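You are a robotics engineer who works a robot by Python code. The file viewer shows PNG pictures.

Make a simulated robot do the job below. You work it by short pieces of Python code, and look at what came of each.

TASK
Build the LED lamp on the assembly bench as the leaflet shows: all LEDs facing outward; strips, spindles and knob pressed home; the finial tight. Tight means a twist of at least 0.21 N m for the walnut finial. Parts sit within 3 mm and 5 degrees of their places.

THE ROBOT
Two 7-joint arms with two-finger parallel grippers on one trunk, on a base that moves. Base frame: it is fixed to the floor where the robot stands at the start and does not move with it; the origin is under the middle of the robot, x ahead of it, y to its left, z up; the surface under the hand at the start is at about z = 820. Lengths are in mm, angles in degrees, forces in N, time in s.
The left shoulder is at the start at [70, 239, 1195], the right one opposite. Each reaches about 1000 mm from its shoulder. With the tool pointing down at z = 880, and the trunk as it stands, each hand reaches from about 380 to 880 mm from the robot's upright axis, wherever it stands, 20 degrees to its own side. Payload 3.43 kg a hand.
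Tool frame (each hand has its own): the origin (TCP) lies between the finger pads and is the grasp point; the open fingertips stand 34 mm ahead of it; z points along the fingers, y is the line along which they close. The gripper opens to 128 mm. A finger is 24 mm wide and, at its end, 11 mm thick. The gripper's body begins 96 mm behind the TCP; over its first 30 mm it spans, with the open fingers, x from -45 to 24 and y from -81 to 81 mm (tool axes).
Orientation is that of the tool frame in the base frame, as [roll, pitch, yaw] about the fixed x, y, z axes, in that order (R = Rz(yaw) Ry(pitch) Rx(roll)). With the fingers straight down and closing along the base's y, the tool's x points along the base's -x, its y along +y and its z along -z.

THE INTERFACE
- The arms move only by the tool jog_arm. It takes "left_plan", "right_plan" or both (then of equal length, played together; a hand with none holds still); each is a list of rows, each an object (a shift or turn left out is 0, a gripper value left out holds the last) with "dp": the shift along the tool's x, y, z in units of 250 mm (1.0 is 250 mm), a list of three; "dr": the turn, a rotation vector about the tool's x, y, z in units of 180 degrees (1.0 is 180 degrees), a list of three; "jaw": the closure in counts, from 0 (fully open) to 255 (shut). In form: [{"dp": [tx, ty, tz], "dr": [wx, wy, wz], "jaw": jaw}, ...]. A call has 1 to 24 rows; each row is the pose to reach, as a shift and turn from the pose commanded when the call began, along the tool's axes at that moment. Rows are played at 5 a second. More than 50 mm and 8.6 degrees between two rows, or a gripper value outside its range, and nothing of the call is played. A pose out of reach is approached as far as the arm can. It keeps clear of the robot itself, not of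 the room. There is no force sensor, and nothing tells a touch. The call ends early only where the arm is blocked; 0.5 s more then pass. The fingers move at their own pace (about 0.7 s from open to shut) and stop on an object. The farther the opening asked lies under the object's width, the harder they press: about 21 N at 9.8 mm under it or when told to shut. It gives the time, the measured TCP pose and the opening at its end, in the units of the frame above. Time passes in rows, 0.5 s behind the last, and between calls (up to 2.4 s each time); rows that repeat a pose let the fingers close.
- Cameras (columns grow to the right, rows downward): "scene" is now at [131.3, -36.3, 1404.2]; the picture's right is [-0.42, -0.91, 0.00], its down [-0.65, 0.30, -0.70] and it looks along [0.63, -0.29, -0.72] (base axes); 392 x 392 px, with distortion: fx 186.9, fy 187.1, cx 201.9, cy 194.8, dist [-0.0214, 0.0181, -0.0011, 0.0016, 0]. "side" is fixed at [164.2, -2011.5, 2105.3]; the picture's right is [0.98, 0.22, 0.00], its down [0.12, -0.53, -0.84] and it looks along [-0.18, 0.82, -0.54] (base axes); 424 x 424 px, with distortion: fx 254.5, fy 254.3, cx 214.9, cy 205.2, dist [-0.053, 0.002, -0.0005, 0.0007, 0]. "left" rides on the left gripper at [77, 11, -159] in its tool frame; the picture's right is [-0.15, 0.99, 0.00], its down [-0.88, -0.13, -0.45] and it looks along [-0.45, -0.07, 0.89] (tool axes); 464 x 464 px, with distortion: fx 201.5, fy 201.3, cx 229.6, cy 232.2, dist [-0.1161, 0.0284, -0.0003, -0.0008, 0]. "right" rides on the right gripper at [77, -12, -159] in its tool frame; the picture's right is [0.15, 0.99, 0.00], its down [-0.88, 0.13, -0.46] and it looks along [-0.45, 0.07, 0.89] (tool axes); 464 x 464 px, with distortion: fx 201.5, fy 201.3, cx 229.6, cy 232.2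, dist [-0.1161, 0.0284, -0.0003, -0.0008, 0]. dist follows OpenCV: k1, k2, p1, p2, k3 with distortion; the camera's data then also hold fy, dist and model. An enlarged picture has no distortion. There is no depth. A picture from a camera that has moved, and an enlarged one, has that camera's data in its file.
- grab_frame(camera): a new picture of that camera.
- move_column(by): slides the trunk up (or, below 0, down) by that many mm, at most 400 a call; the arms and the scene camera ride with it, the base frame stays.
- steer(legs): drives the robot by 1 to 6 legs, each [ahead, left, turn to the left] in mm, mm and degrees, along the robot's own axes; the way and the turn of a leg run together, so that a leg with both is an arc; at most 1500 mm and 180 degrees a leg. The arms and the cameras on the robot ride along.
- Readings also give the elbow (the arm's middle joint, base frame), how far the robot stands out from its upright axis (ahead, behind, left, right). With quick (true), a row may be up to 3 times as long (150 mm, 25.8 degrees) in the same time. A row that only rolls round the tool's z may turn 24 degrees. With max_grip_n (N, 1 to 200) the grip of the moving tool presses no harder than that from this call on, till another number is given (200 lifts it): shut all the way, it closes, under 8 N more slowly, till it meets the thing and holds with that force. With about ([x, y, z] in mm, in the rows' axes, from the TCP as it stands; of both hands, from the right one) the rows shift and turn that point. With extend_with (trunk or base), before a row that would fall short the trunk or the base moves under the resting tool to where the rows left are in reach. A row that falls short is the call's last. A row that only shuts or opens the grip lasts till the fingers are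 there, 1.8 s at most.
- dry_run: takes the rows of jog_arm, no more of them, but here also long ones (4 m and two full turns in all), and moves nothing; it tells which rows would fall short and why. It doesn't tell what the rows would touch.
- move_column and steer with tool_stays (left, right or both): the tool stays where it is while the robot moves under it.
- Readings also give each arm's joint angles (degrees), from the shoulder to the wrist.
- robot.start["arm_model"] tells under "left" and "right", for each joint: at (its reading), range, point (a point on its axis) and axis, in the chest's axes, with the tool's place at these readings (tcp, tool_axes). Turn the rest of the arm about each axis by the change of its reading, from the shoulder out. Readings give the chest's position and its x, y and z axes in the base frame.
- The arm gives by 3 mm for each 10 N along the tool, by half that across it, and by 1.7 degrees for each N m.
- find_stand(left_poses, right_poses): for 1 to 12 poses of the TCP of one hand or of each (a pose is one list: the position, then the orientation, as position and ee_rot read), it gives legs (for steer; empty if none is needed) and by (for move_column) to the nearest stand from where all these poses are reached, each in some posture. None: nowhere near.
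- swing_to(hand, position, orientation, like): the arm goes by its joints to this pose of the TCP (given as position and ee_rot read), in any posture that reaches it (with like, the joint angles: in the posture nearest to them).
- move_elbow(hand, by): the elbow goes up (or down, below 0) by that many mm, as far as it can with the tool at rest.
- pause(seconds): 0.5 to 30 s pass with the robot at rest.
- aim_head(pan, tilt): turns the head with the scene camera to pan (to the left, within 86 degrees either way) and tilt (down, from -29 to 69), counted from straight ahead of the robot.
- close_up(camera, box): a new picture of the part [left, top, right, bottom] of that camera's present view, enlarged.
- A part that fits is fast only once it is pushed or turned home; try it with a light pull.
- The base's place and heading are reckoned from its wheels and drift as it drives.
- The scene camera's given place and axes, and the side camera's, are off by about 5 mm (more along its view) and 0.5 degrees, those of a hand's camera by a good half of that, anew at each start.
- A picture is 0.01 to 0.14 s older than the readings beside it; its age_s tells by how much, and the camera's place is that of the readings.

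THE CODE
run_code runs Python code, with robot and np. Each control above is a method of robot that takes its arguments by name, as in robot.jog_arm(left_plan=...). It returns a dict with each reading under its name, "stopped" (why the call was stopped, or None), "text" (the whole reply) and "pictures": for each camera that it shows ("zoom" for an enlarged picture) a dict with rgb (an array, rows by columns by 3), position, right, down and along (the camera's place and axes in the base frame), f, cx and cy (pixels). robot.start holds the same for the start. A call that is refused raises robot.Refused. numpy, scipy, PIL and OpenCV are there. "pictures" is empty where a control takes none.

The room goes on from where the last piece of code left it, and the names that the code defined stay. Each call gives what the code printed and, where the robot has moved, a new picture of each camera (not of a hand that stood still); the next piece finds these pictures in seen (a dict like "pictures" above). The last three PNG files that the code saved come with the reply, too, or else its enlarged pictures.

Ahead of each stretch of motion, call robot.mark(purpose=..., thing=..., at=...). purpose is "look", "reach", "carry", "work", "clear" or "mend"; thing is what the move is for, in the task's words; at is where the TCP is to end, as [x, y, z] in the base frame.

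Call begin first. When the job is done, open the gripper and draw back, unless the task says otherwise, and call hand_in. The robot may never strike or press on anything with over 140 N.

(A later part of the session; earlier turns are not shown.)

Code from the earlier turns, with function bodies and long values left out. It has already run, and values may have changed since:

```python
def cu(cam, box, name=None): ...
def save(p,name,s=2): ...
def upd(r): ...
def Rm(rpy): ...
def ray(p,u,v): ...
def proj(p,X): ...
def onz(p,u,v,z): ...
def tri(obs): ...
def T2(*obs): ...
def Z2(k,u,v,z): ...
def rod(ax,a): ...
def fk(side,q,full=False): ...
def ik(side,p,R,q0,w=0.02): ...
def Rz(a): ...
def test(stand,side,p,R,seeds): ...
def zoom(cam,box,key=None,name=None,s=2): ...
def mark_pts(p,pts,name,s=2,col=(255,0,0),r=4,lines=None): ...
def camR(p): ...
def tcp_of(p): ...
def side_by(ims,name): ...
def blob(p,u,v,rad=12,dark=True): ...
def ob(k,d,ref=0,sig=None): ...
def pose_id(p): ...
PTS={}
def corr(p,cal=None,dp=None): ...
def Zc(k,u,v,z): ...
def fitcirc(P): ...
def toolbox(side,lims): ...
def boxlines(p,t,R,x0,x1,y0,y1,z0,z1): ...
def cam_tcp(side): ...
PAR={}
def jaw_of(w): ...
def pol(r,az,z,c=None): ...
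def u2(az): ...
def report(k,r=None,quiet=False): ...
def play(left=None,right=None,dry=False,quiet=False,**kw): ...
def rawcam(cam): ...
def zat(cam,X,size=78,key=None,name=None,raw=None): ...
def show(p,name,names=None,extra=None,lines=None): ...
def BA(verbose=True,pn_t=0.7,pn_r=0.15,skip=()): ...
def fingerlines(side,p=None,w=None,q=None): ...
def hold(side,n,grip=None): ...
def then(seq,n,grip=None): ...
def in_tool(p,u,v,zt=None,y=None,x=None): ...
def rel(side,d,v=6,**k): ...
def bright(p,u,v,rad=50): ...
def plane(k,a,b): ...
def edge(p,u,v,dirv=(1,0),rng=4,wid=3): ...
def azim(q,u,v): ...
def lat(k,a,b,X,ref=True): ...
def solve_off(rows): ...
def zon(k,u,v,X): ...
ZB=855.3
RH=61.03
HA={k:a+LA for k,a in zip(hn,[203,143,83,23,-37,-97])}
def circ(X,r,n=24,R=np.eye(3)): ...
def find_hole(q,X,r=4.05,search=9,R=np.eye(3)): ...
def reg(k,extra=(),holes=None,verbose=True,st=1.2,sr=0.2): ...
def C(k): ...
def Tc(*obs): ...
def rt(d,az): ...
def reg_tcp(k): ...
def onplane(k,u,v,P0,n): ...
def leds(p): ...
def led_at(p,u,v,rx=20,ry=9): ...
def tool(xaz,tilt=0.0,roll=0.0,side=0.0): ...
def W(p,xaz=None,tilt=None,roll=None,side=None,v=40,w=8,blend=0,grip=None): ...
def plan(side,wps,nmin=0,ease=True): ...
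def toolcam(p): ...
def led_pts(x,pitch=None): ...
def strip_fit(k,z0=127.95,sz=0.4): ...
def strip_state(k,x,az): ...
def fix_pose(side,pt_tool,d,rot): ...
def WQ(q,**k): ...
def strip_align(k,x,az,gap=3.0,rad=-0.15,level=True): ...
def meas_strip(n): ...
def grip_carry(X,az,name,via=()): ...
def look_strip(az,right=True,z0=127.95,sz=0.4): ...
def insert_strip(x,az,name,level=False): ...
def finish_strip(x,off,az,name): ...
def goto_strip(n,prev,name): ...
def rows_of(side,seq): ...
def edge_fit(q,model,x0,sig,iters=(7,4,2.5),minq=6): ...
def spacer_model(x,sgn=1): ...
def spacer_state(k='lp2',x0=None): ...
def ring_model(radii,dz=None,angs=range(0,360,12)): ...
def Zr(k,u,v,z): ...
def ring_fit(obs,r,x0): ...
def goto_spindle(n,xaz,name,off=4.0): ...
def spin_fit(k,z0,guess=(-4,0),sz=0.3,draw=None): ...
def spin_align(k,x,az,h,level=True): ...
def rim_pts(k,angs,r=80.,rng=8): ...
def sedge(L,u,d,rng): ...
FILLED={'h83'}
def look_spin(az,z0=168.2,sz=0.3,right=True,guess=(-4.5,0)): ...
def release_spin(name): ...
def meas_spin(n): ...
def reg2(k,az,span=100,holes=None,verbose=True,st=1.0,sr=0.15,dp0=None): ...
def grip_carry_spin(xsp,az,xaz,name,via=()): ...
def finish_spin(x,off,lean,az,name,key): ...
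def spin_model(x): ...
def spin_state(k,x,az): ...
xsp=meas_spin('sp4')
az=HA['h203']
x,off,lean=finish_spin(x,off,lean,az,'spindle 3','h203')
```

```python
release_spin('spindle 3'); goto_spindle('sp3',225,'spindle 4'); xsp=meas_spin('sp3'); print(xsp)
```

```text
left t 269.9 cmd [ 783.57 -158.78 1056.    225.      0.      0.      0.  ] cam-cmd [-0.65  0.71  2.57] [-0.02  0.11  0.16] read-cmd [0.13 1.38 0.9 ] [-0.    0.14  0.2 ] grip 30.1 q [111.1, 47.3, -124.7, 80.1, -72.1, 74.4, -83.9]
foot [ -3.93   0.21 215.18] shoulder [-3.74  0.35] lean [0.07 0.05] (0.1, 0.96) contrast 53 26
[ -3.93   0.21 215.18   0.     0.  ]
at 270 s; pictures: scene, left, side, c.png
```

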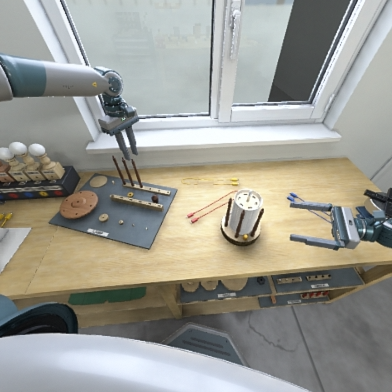

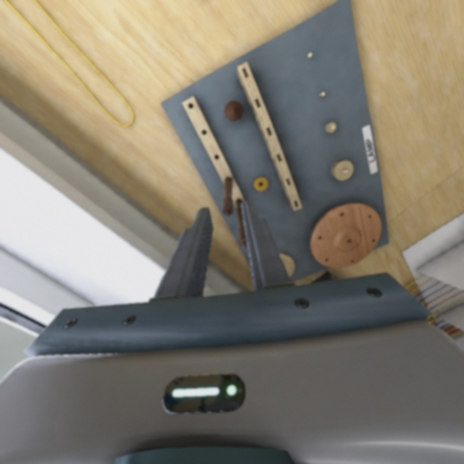

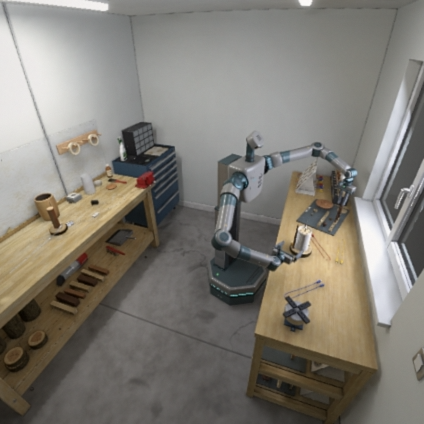

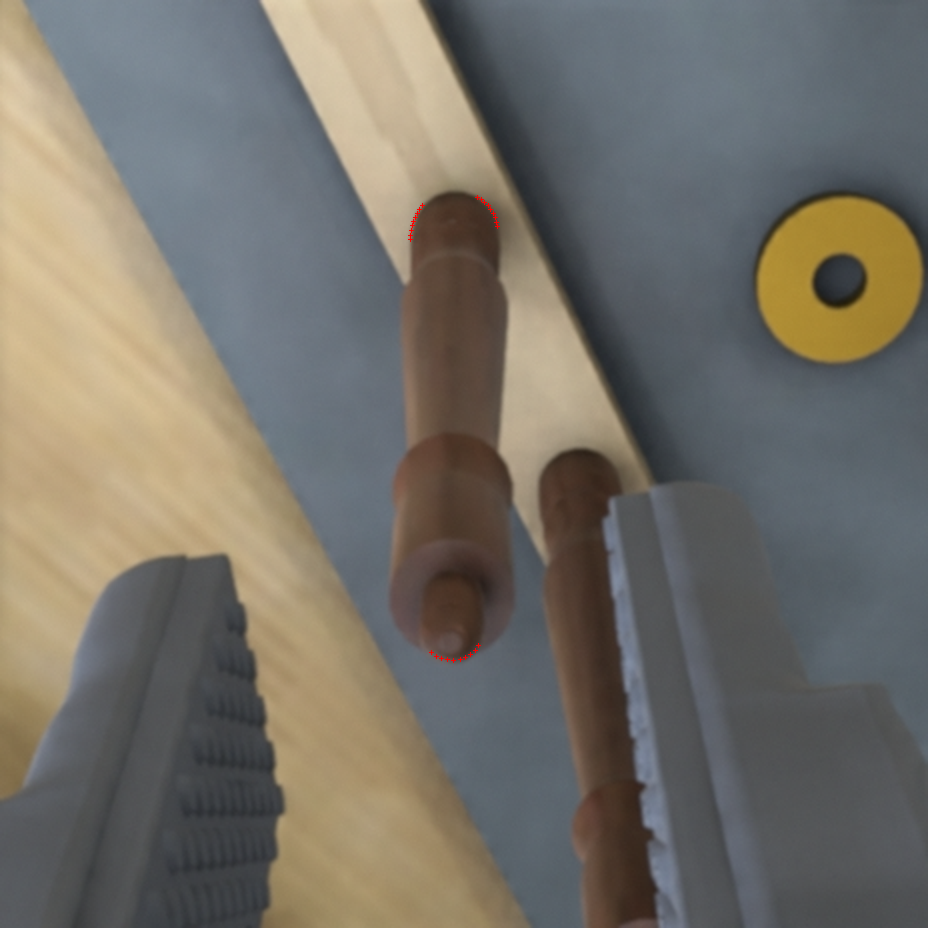

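```python
assert abs(xsp[0]+4)<3 and abs(xsp[1])<3
az=HA['h-97']+360; print(az)
x,off,lean=grip_carry_spin(xsp,az,az,'spindle 4')
```

```text
262.26248291014616
grip 10.8
left t 279.4 cmd [ 470.41 -607.15 1038.7   262.26    0.      0.      0.  ] cam-cmd [-1.14  2.04  1.68] [ 0.26 -0.08  0.11] read-cmd [-2.01  1.45  0.8 ] [0.31 0.06 0.04] grip 10.7 q [111.6, -5.7, -122.0, 82.6, -60.7, 61.9, 1.9]
foot [ -3.96  -0.03 168.18] shoulder [-3.75 -0.01] lean [0.08 0.01] (0.11, 0.93) contrast 59 138
lb rim 62 inl 62 ['h-37'] [-0.84  0.49 -0.91  0.04  0.26 -0.56]
tip offset (rad,tan), foot height [-0.06 -0.64 15.96] lean [0.36 0.21]
at 279 s; pictures: scene, left, side, a.png, b.png
```

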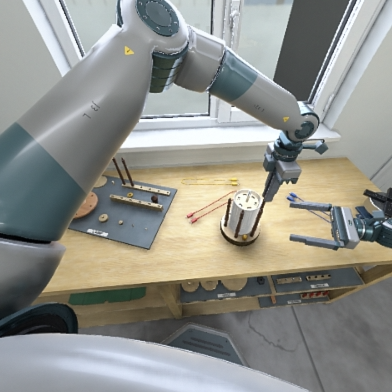

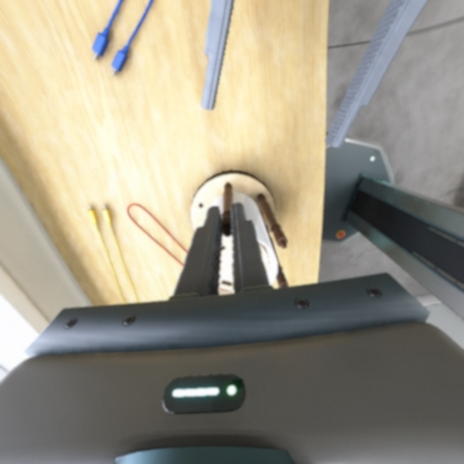

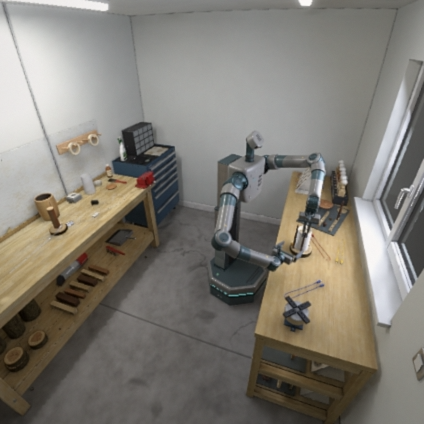

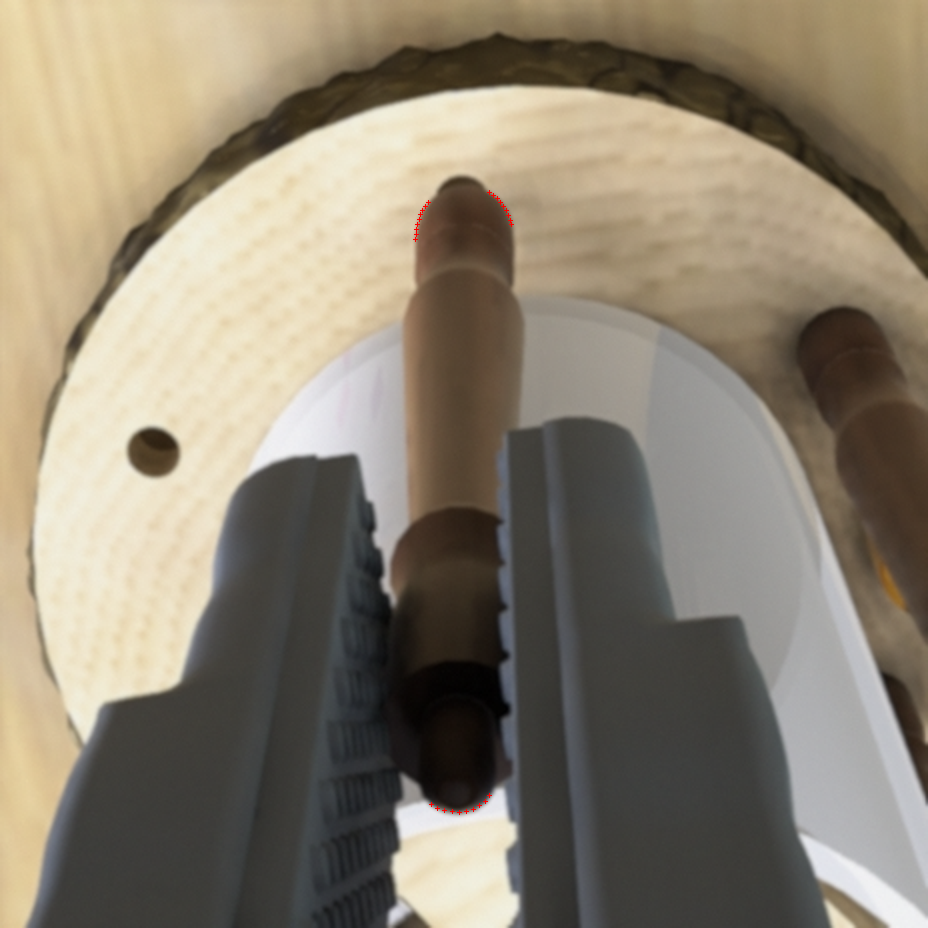

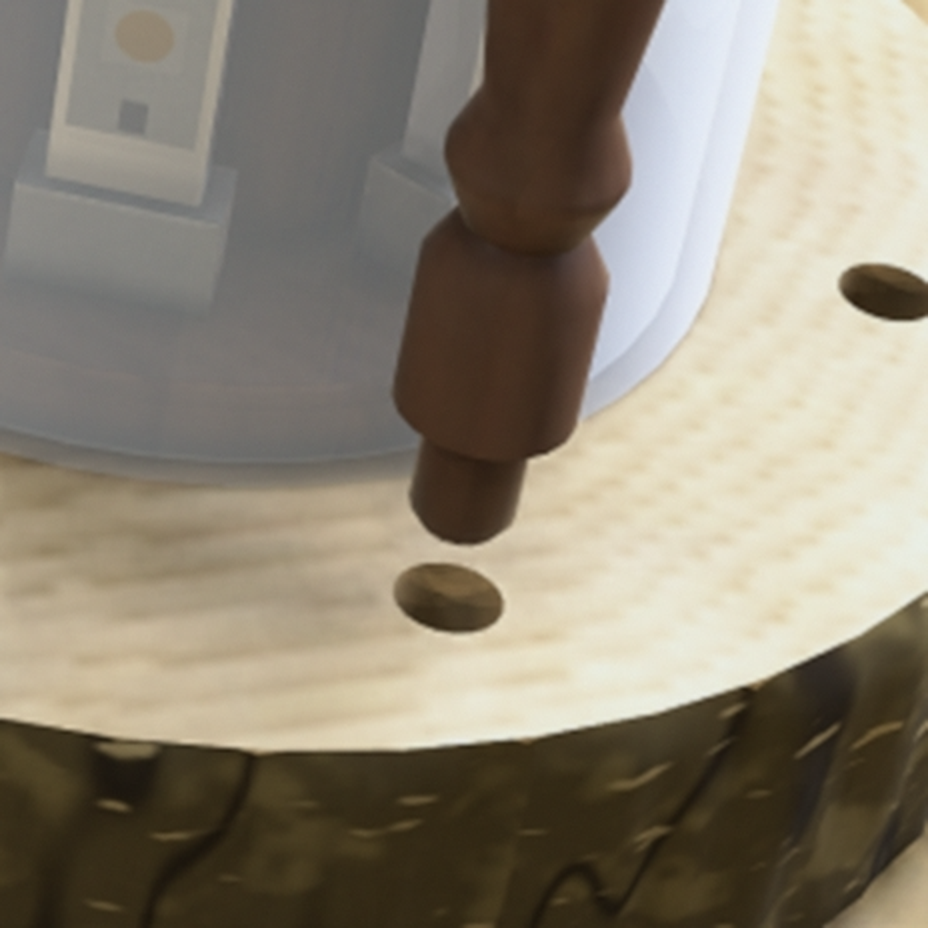

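```python
x,off,lean=finish_spin(x,off,lean*0.9,az,'spindle 4','h-97')
```

```text
tip offset (rad,tan), foot height [-0.06 -0.64 15.96] lean [0.36 0.21]
foot [ -3.85   0.08 168.18] shoulder [-3.45 -0.29] lean [ 0.14 -0.13] (0.16, 0.93) contrast 59 76
lb rim 61 inl 61 ['h-37'] [-1.3   1.28 -0.83  0.07  0.09 -0.49]
tip offset (rad,tan), foot height [-0.24 -0.03  3.43] lean [0.41 0.27]
left t 282.7 cmd [ 471.04 -607.29 1013.64  262.26    0.      0.      0.  ] cam-cmd [-1.62  3.02  8.6 ] [ 0.44 -0.15  0.22] read-cmd [-2.14  2.09  7.16] [ 0.4  -0.05  0.14] grip 10.7 q [109.9, -6.2, -122.9, 81.9, -61.9, 61.0, 2.2]
foot [ -3.24   0.27 168.14] shoulder [-3.6  -0.33] lean [-0.13 -0.22] (0.28, 0.89) contrast 69 72
lb rim 62 inl 62 ['h-37'] [-1.31  0.02 -0.96 -0.01  0.12 -0.6 ]
tip offset (rad,tan), foot height [-0.02 -0.28 -2.19] lean [0.31 0.24]
left t 283.7 cmd [ 471.04 -607.29 1020.94  262.26    0.      0.      0.  ] cam-cmd [-1.49  2.93  1.31] [ 0.46 -0.13  0.16] read-cmd [-2.14  2.09 -0.14] [0.41 0.05 0.04] grip 10.7 q [110.1, -6.1, -122.9, 82.3, -62.0, 60.9, 2.4]
foot [ -3.22   0.28 168.14] shoulder [-3.64 -0.3 ] lean [-0.15 -0.21] (0.27, 0.93) contrast 71 73
lb rim 62 inl 62 ['h-37'] [-1.07  0.06 -0.93 -0.    0.16 -0.57]
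tip offset (rad,tan), foot height [-0.02 -0.28 -2.16] lean [0.29 0.3 ]
at 284 s; pictures: scene, left, side, a.png, b.png
```

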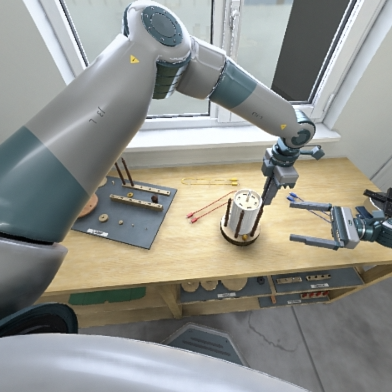

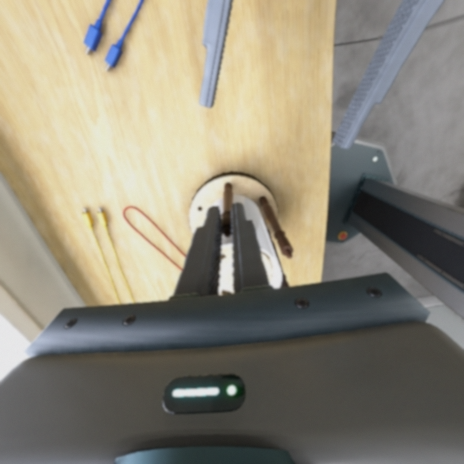

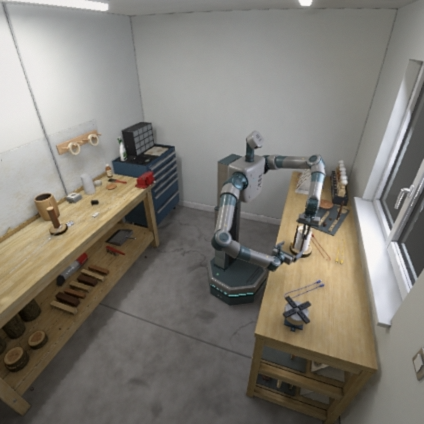

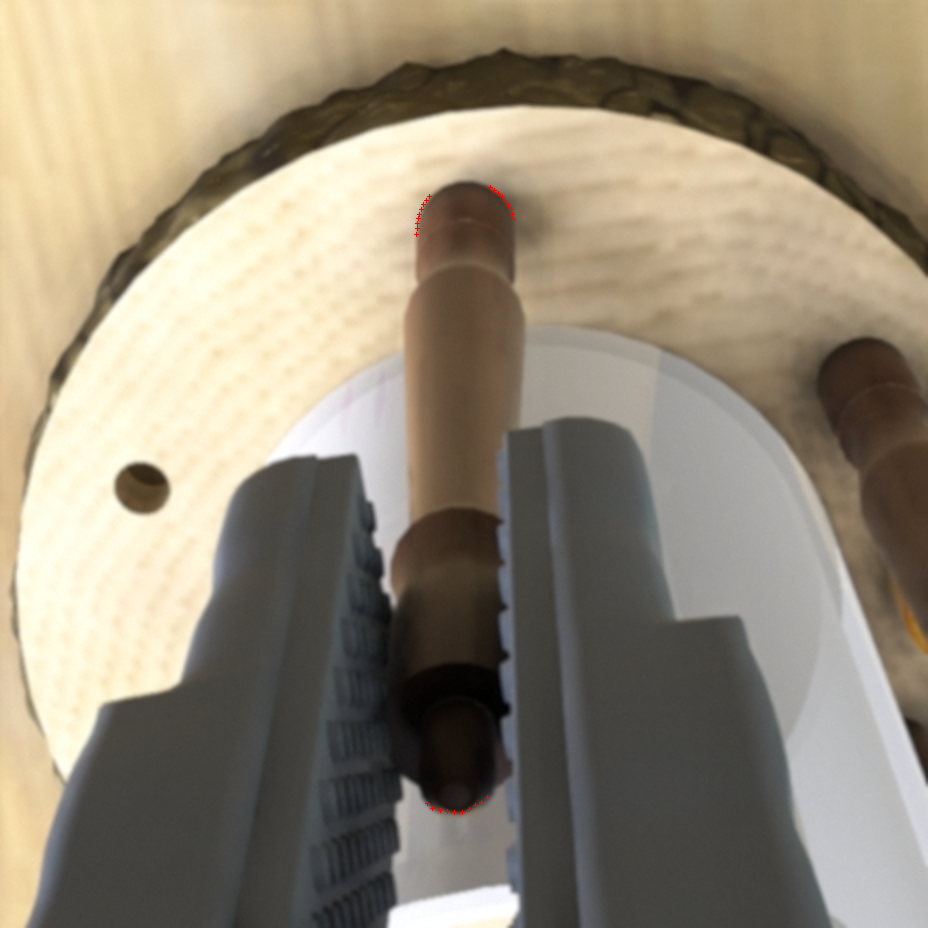

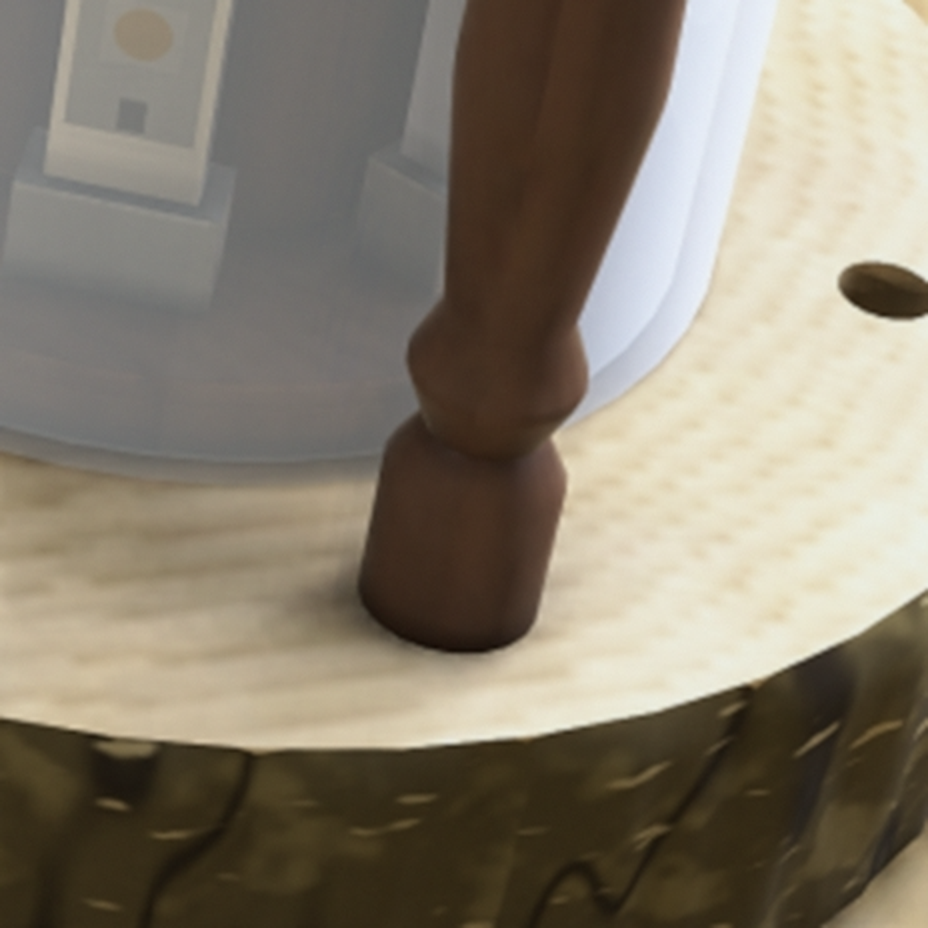

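```python
release_spin('spindle 4'); goto_spindle('sp2',280,'spindle 5'); xsp=meas_spin('sp2'); print(xsp)
```

```text
left t 289.4 cmd [ 807.87 -119.89 1056.    280.      0.      0.      0.  ] cam-cmd [-1.09  0.47  0.98] [0.13 0.18 0.03] read-cmd [-1.27  0.69  1.1 ] [-0.03  0.2  -0.1 ] grip 29.7 q [109.6, 49.4, -123.7, 74.9, -72.5, 75.9, -35.4]
foot [ -2.64  -0.14 215.18] shoulder [-3.21 -0.09] lean [-0.21  0.02] (0.08, 0.96) contrast 56 29
[ -2.64  -0.14 215.18  -0.     0.  ]
at 289 s; pictures: scene, left, side, c.png
```

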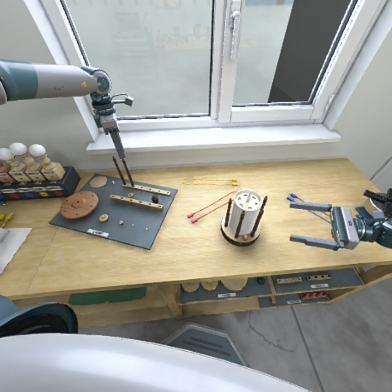

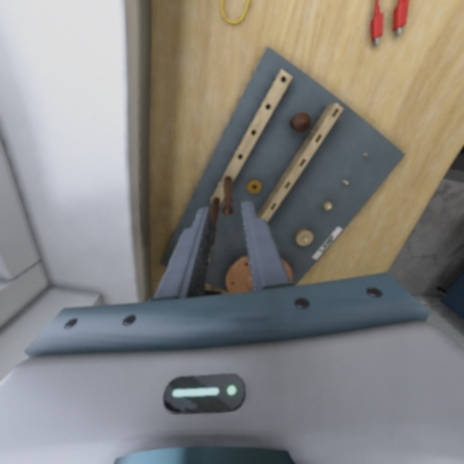

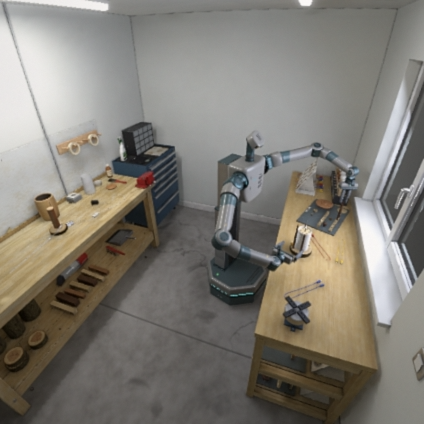

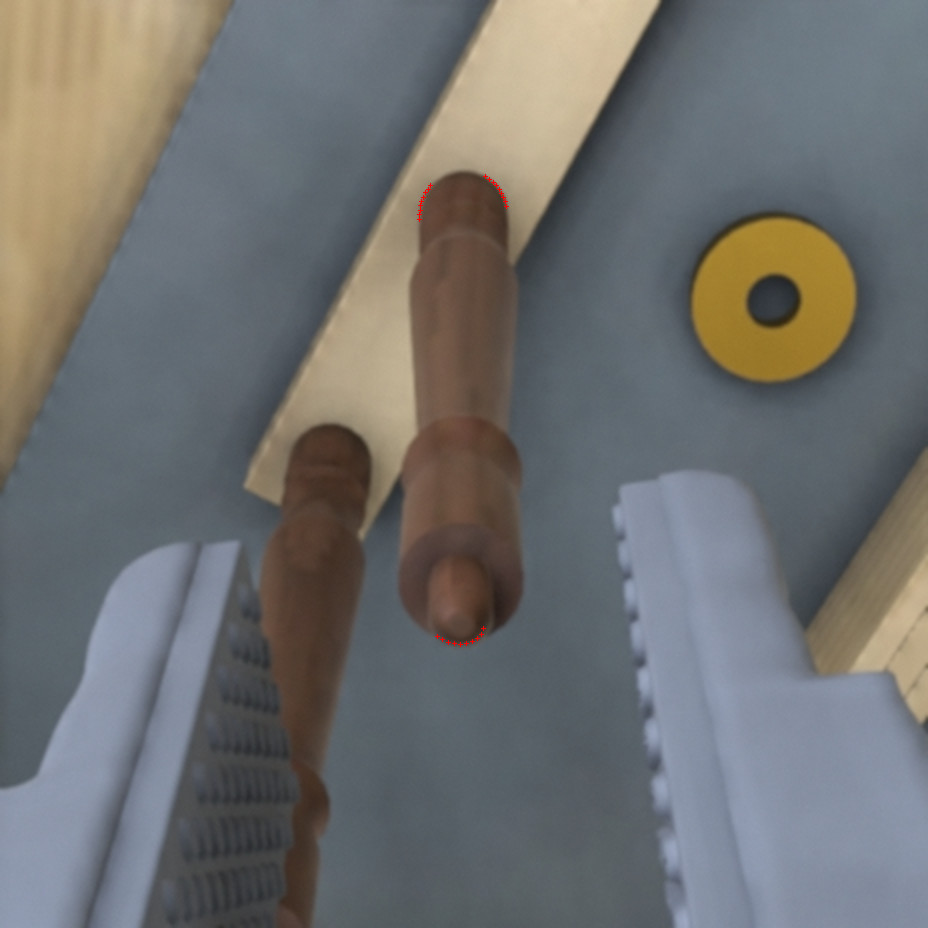

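```python
assert abs(xsp[0]+4)<3 and abs(xsp[1])<3
az=HA['h-37']+360; print(az)
x,off,lean=grip_carry_spin(xsp,az,az,'spindle 5')
```

```text
322.26248291014616
grip 10.9
left t 298.8 cmd [ 531.43 -582.17 1038.7   322.26    0.      0.      0.  ] cam-cmd [-1.85  1.2   1.57] [ 0.19 -0.12  0.16] read-cmd [-2.93  1.47 -0.2 ] [ 0.16 -0.12  0.14] grip 10.8 q [111.2, -1.5, -124.6, 79.6, -59.6, 62.3, 54.3]
foot [ -3.68  -0.13 168.18] shoulder [-4.25  0.05] lean [-0.21  0.06] (0.09, 0.93) contrast 83 131
lb rim 67 inl 67 ['h23'] [-2.16 -0.39 -1.23 -0.1   0.05 -0.41]
tip offset (rad,tan), foot height [ 0.85 -1.38 15.51] lean [-0.21 -0.18]
at 299 s; pictures: scene, left, side, a.png, b.png
```

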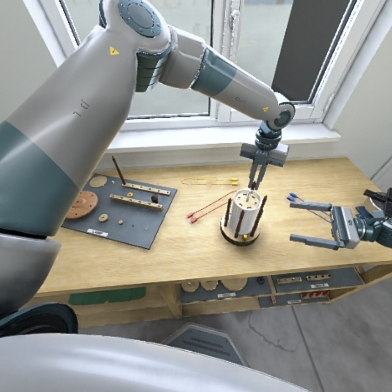

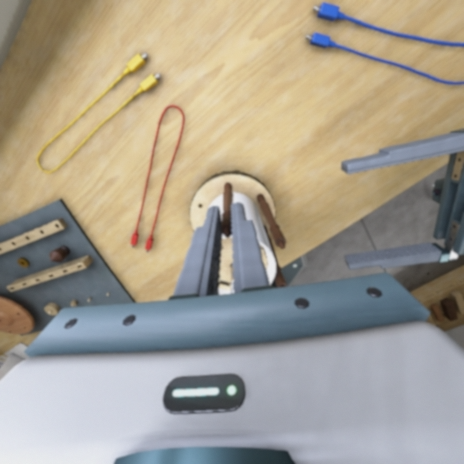

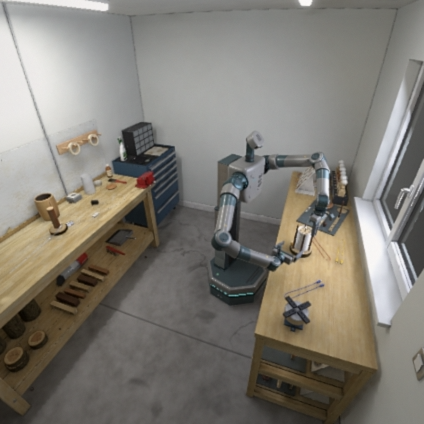

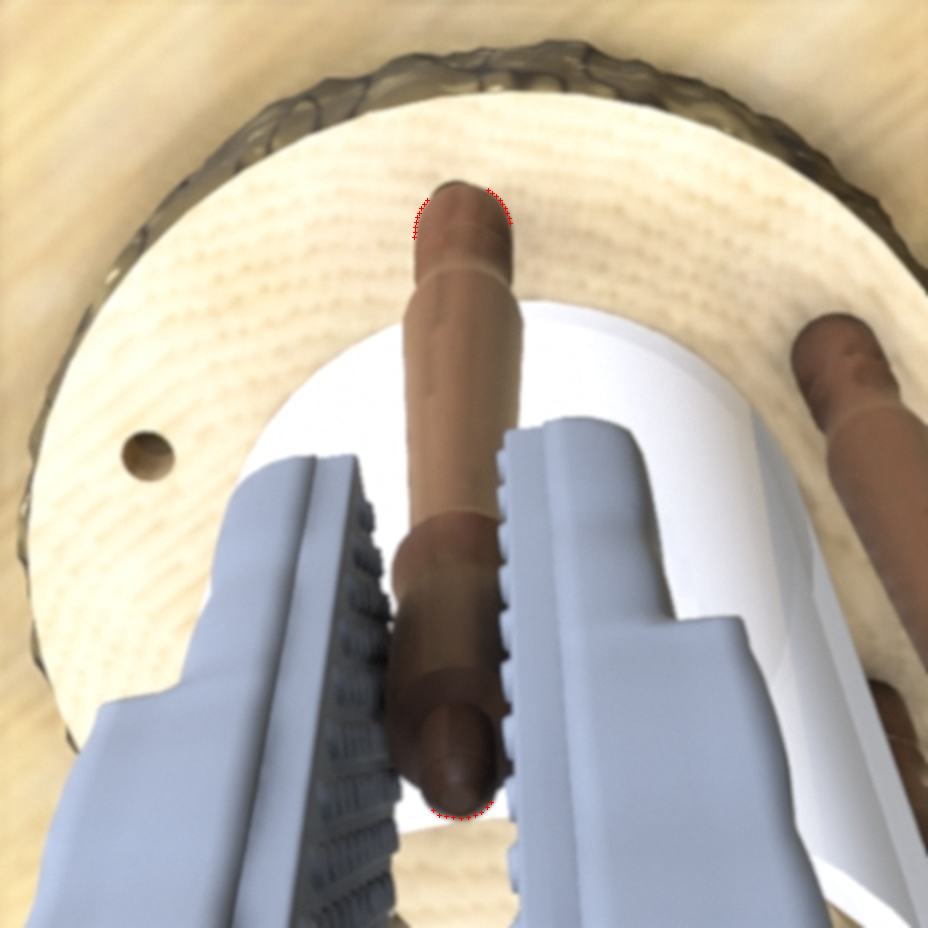

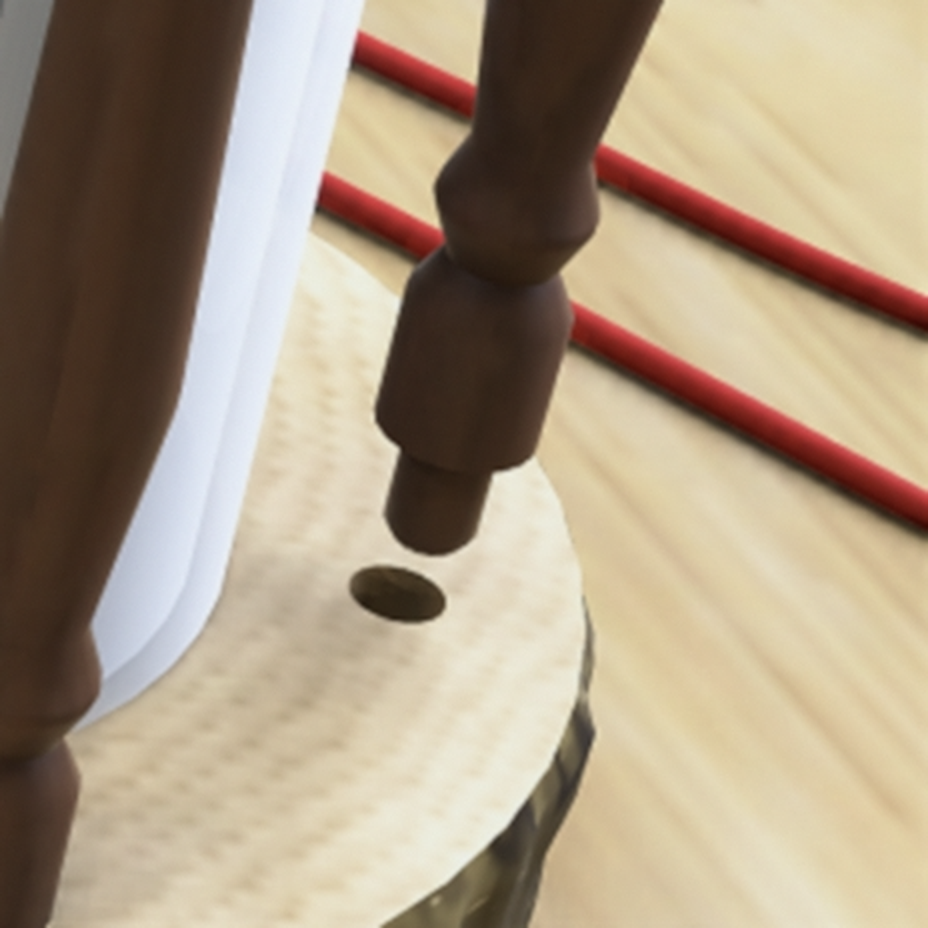

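```python
q=spin_align('lk',x,az,11.5,False); q[:3]+=-0.4*u2(az)
play(left=plan('left',[WQ(q,v=2.5)]),quiet=True)
x,off,lean=look_spin(az)
```

```text
tip offset (rad,tan), foot height [ 0.85 -1.38 15.51] lean [-0.21 -0.18]
foot [ -3.68  -0.09 168.18] shoulder [-4.29  0.01] lean [-0.22  0.03] (0.12, 0.89) contrast 63 144
lb rim 66 inl 66 ['h23'] [-0.4   0.56 -0.95  0.02  0.05 -0.41]
tip offset (rad,tan), foot height [-0.2   1.06 11.92] lean [-0.21 -0.19]
at 300 s; pictures: scene, left, side, a.png, b.png
```

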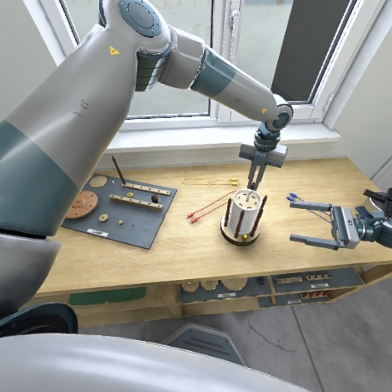

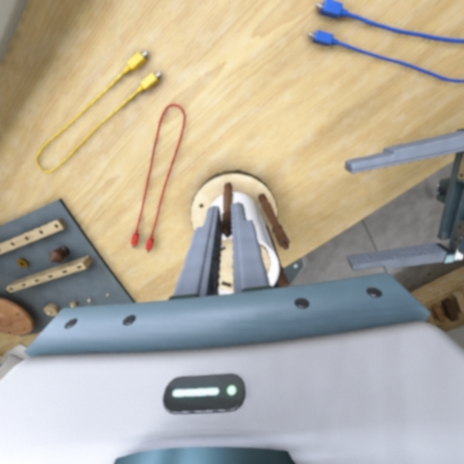

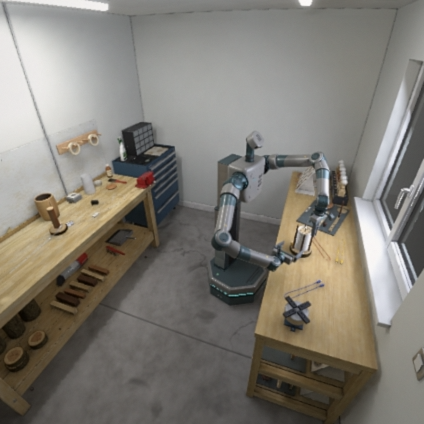

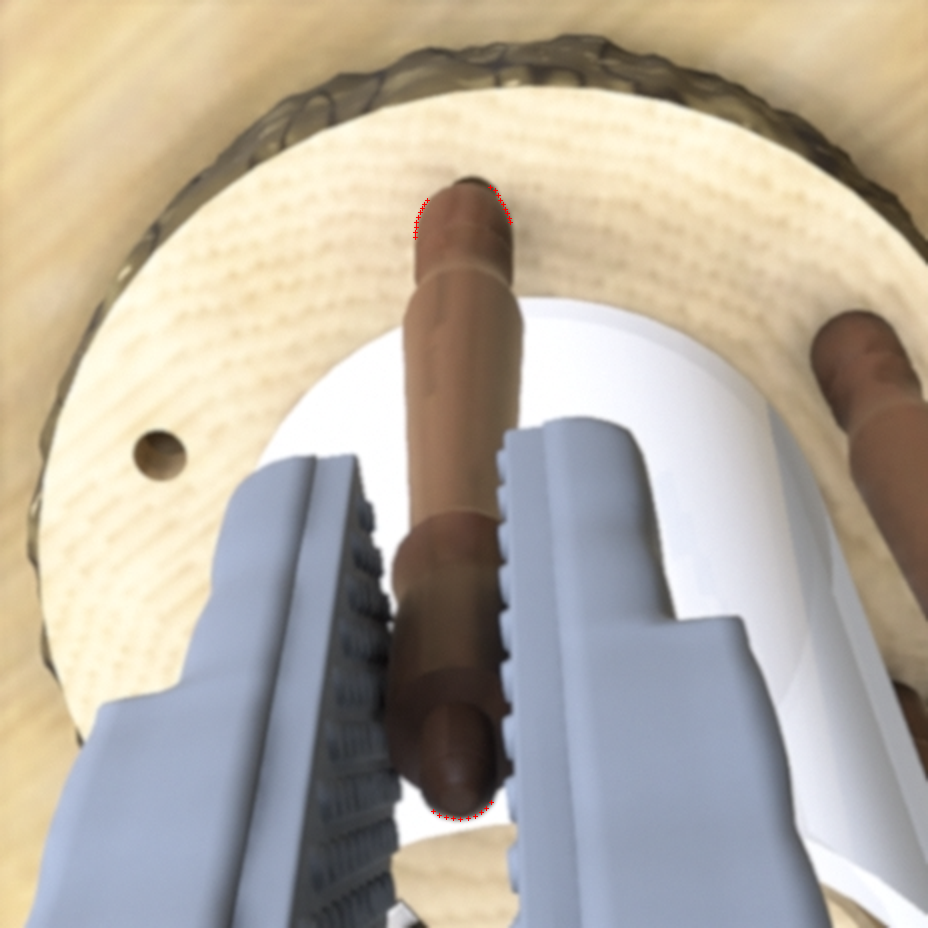

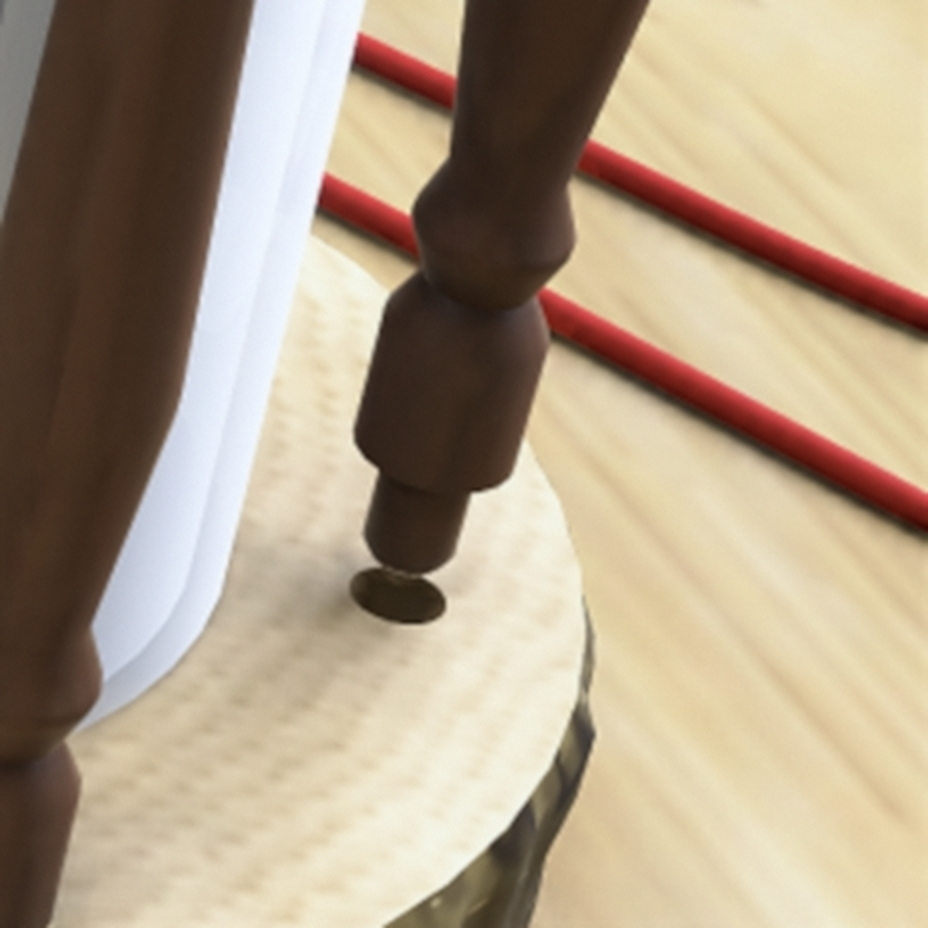

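```python
q=spin_align('lk',x,az,11.5,False); q[:2]=PAR['left'][:2]+0.6*(q[:2]-PAR['left'][:2]); q2=q.copy(); q2[2]-=8
robot.mark(purpose="work", thing='spindle 5', at=(q2[:3]-[0,0,6]).tolist())
play(left=plan('left',[WQ(q,v=2.5),WQ(q2,v=3.5)]),quiet=True)
x,off,lean=look_spin(az,right=False)
if off[2]>6 or np.hypot(*off[:2])>0.8: print('NOT IN'); look_spin(az)
else:
    play(left=then(rel('left',[0,0,-(3.5+2.8)-6.3],v=3.5),1))
    x,off,lean=look_spin(az,right=False)
    play(left=rel('left',[0,0,7.3],v=4)); FILLED.add('h-37')
    x,off,lean=look_spin(az)
```

```text
tip offset (rad,tan), foot height [-0.2   1.06 11.92] lean [-0.21 -0.19]
foot [ -3.63   0.02 168.17] shoulder [-4.27  0.  ] lean [-0.23 -0.  ] (0.11, 0.96) contrast 65 125
lb rim 66 inl 66 ['h23'] [-0.75  1.08 -1.09 -0.01  0.11 -0.45]
tip offset (rad,tan), foot height [-0.21  0.13  3.53] lean [-0.04 -0.14]
left t 302.9 cmd [ 530.99 -580.89 1013.67  322.26    0.      0.      0.  ] cam-cmd [-1.81  0.28  8.44] [ 0.01 -0.1   0.18] read-cmd [-1.59  2.39  7.13] [ 0.16 -0.12  0.14] grip 10.8 q [109.9, -1.9, -126.1, 79.3, -60.0, 60.5, 54.2]
foot [ -3.89   0.32 168.16] shoulder [-4.21 -0.01] lean [-0.12 -0.12] (0.12, 0.96) contrast 78 130
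lb rim 66 inl 66 ['h23'] [-0.94  0.76 -0.9   0.03  0.07 -0.45]
tip offset (rad,tan), foot height [ 0.1  -0.1  -2.15] lean [-0.12  0.07]
left t 303.9 cmd [ 530.99 -580.89 1020.97  322.26    0.      0.      0.  ] cam-cmd [-2.06  0.33  1.14] [-0.01 -0.19  0.19] read-cmd [-1.79  2.49 -0.07] [ 0.1  -0.2   0.14] grip 10.8 q [110.2, -1.9, -126.1, 79.9, -60.1, 60.4, 54.6]
foot [ -3.94   0.32 168.16] shoulder [-4.15 -0.07] lean [-0.08 -0.14] (0.11, 1.0) contrast 74 126
lb rim 66 inl 66 ['h23'] [-0.86  0.76 -0.91  0.04  0.07 -0.43]
tip offset (rad,tan), foot height [ 0.11 -0.07 -2.16] lean [-0.15  0.05]
at 304 s; pictures: scene, left, side, a.png, b.png
```

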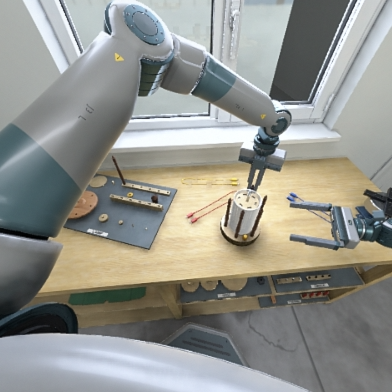

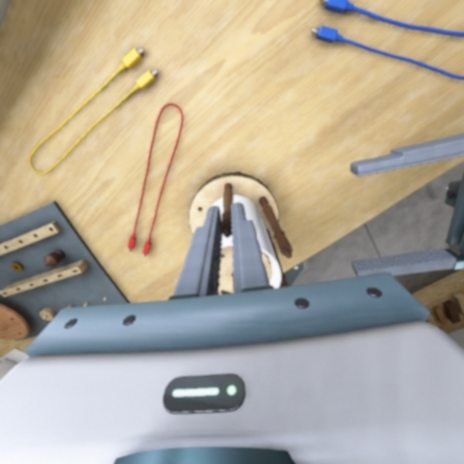

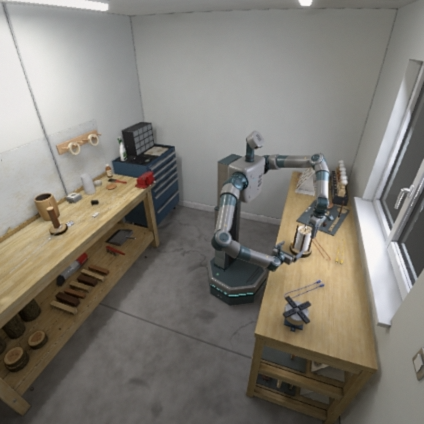

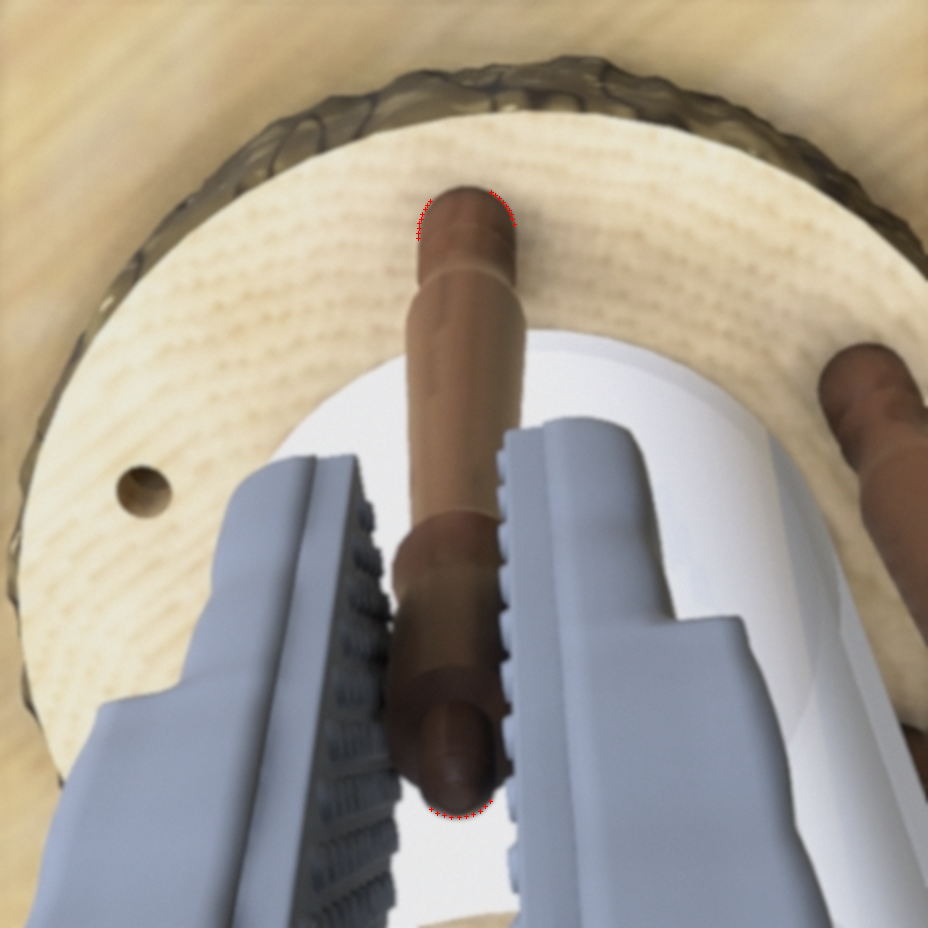

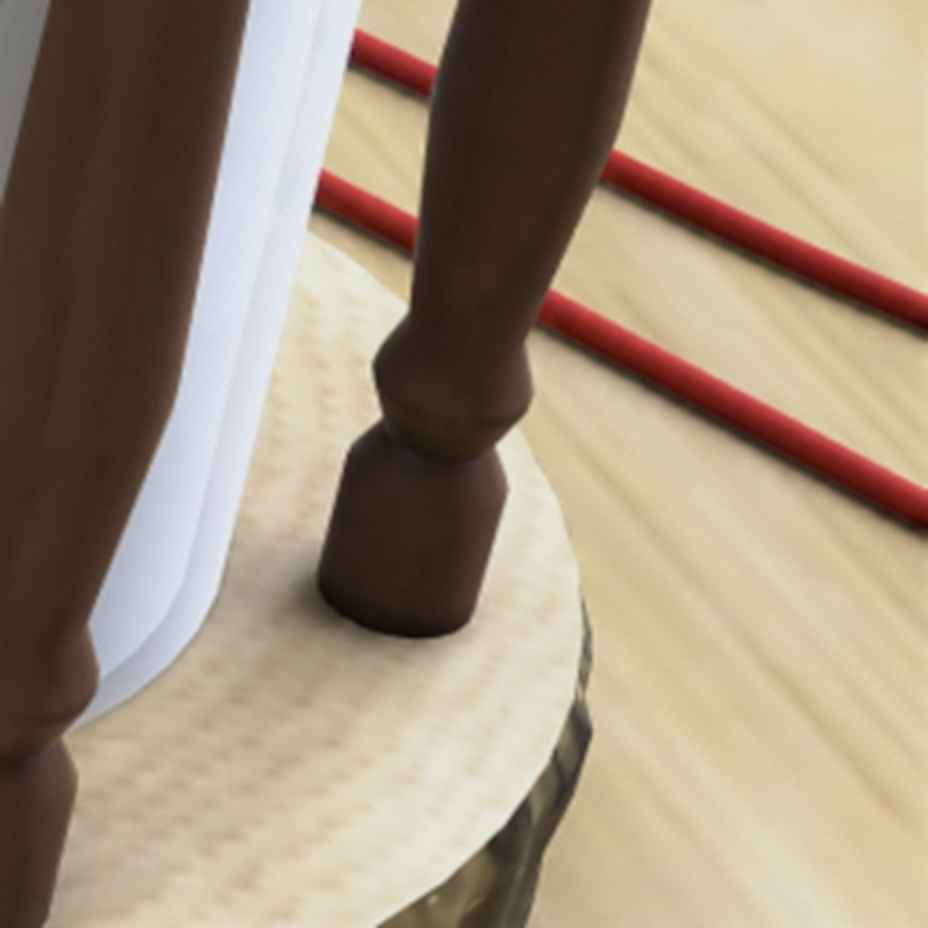

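```python
release_spin('spindle 5'); goto_spindle('sp1',322,'spindle 6'); xsp=meas_spin('sp1'); print(xsp)
```

```text
left t 309.7 cmd [ 830.65  -78.43 1056.    322.      0.      0.      0.  ] cam-cmd [-0.76  1.89  1.26] [ 0.23  0.25 -0.26] read-cmd [-1.15  1.93 -0.7 ] [ 0.26  0.17 -0.3 ] grip 29.3 q [108.3, 51.0, -122.3, 68.6, -72.6, 78.0, -0.6]
foot [ -2.07   1.2  215.17] shoulder [-3.17  0.79] lean [-0.4  -0.15] (0.09, 1.0) contrast 48 27
[ -2.07   1.2  215.17  -0.01  -0.  ]
at 310 s; pictures: scene, left, side, c.png
```

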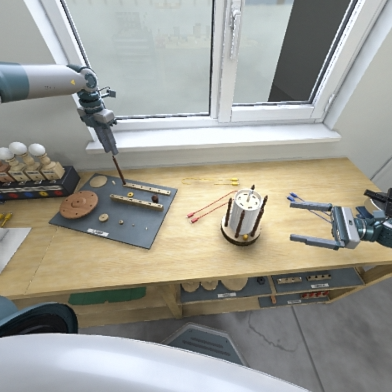

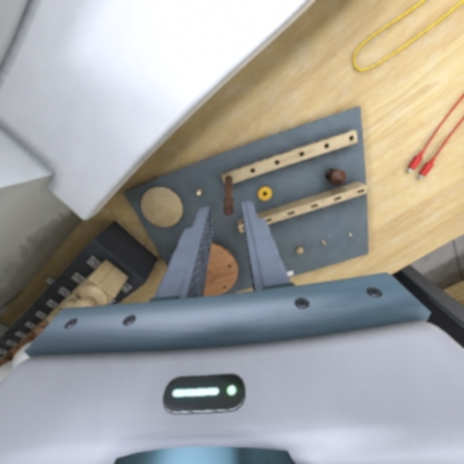

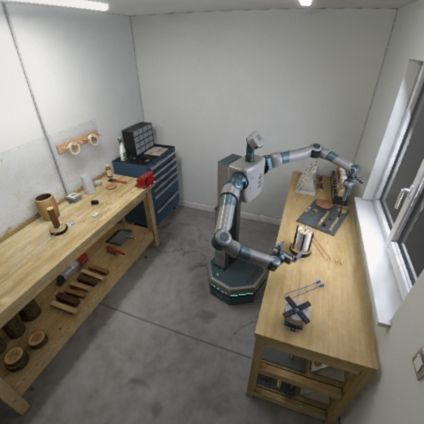

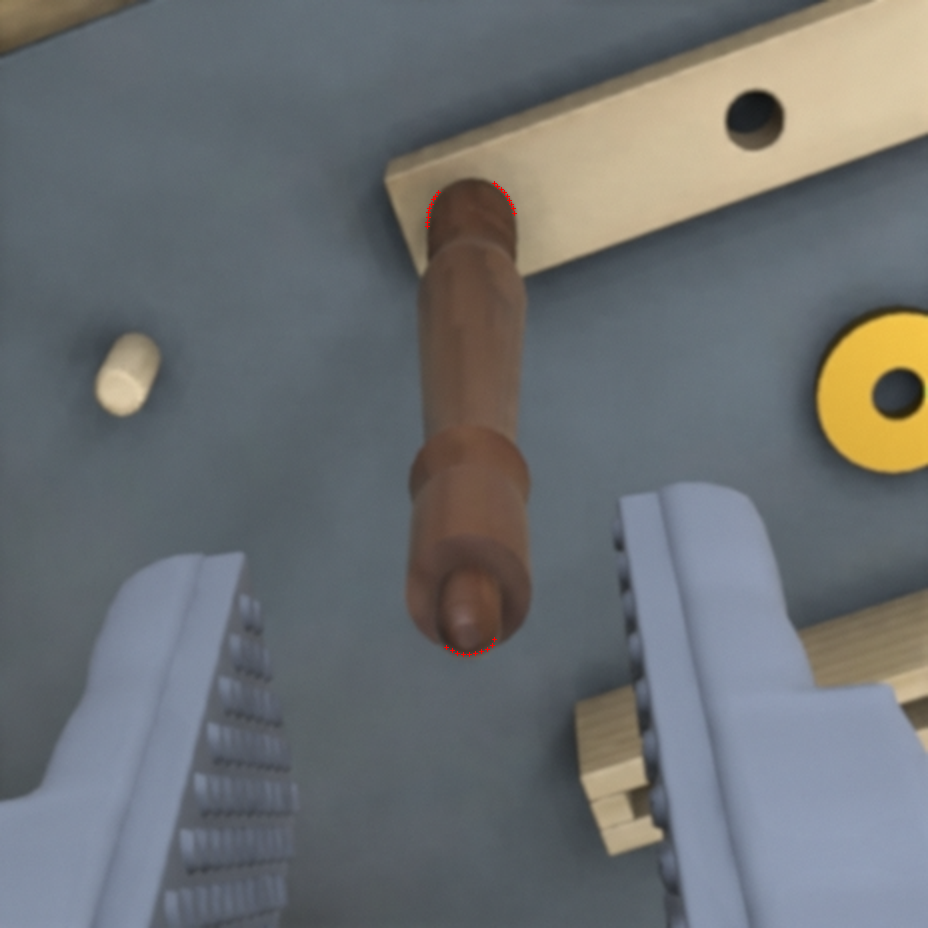

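```python
zat('left',PTS['washer'],24,'w_a'); zat('left',PTS['fin']-[0,0,20],36,'f_a','f_a.png')
assert abs(xsp[0]+4)<3 and abs(xsp[1])<3
az=HA['h23']+360; print(az)
x,off,lean=grip_carry_spin(xsp,az,az,'spindle 6')
```

```text
382.26248291014616
grip 10.8
left t 318.7 cmd [ 540.3  -516.84 1038.7   382.26    0.      0.      0.  ] cam-cmd [-2.51 -0.15  1.38] [0.21 0.41 0.16] read-cmd [-3.8   0.94  0.1 ] [0.11 0.26 0.14] grip 10.7 q [113.9, 6.2, -126.6, 90.7, -62.4, 59.0, 116.2]
foot [ -2.8   -0.05 168.19] shoulder [-3.83 -0.  ] lean [-0.37  0.02] (0.13, 0.96) contrast 50 80
lb rim 62 inl 62 [] [-0.78  0.37 -1.05  0.02  0.03 -0.03]
tip offset (rad,tan), foot height [-0.45  0.22 15.59] lean [-0.05 -0.4 ]
at 319 s; pictures: scene, left, side, f_a.png, a.png, b.png
```

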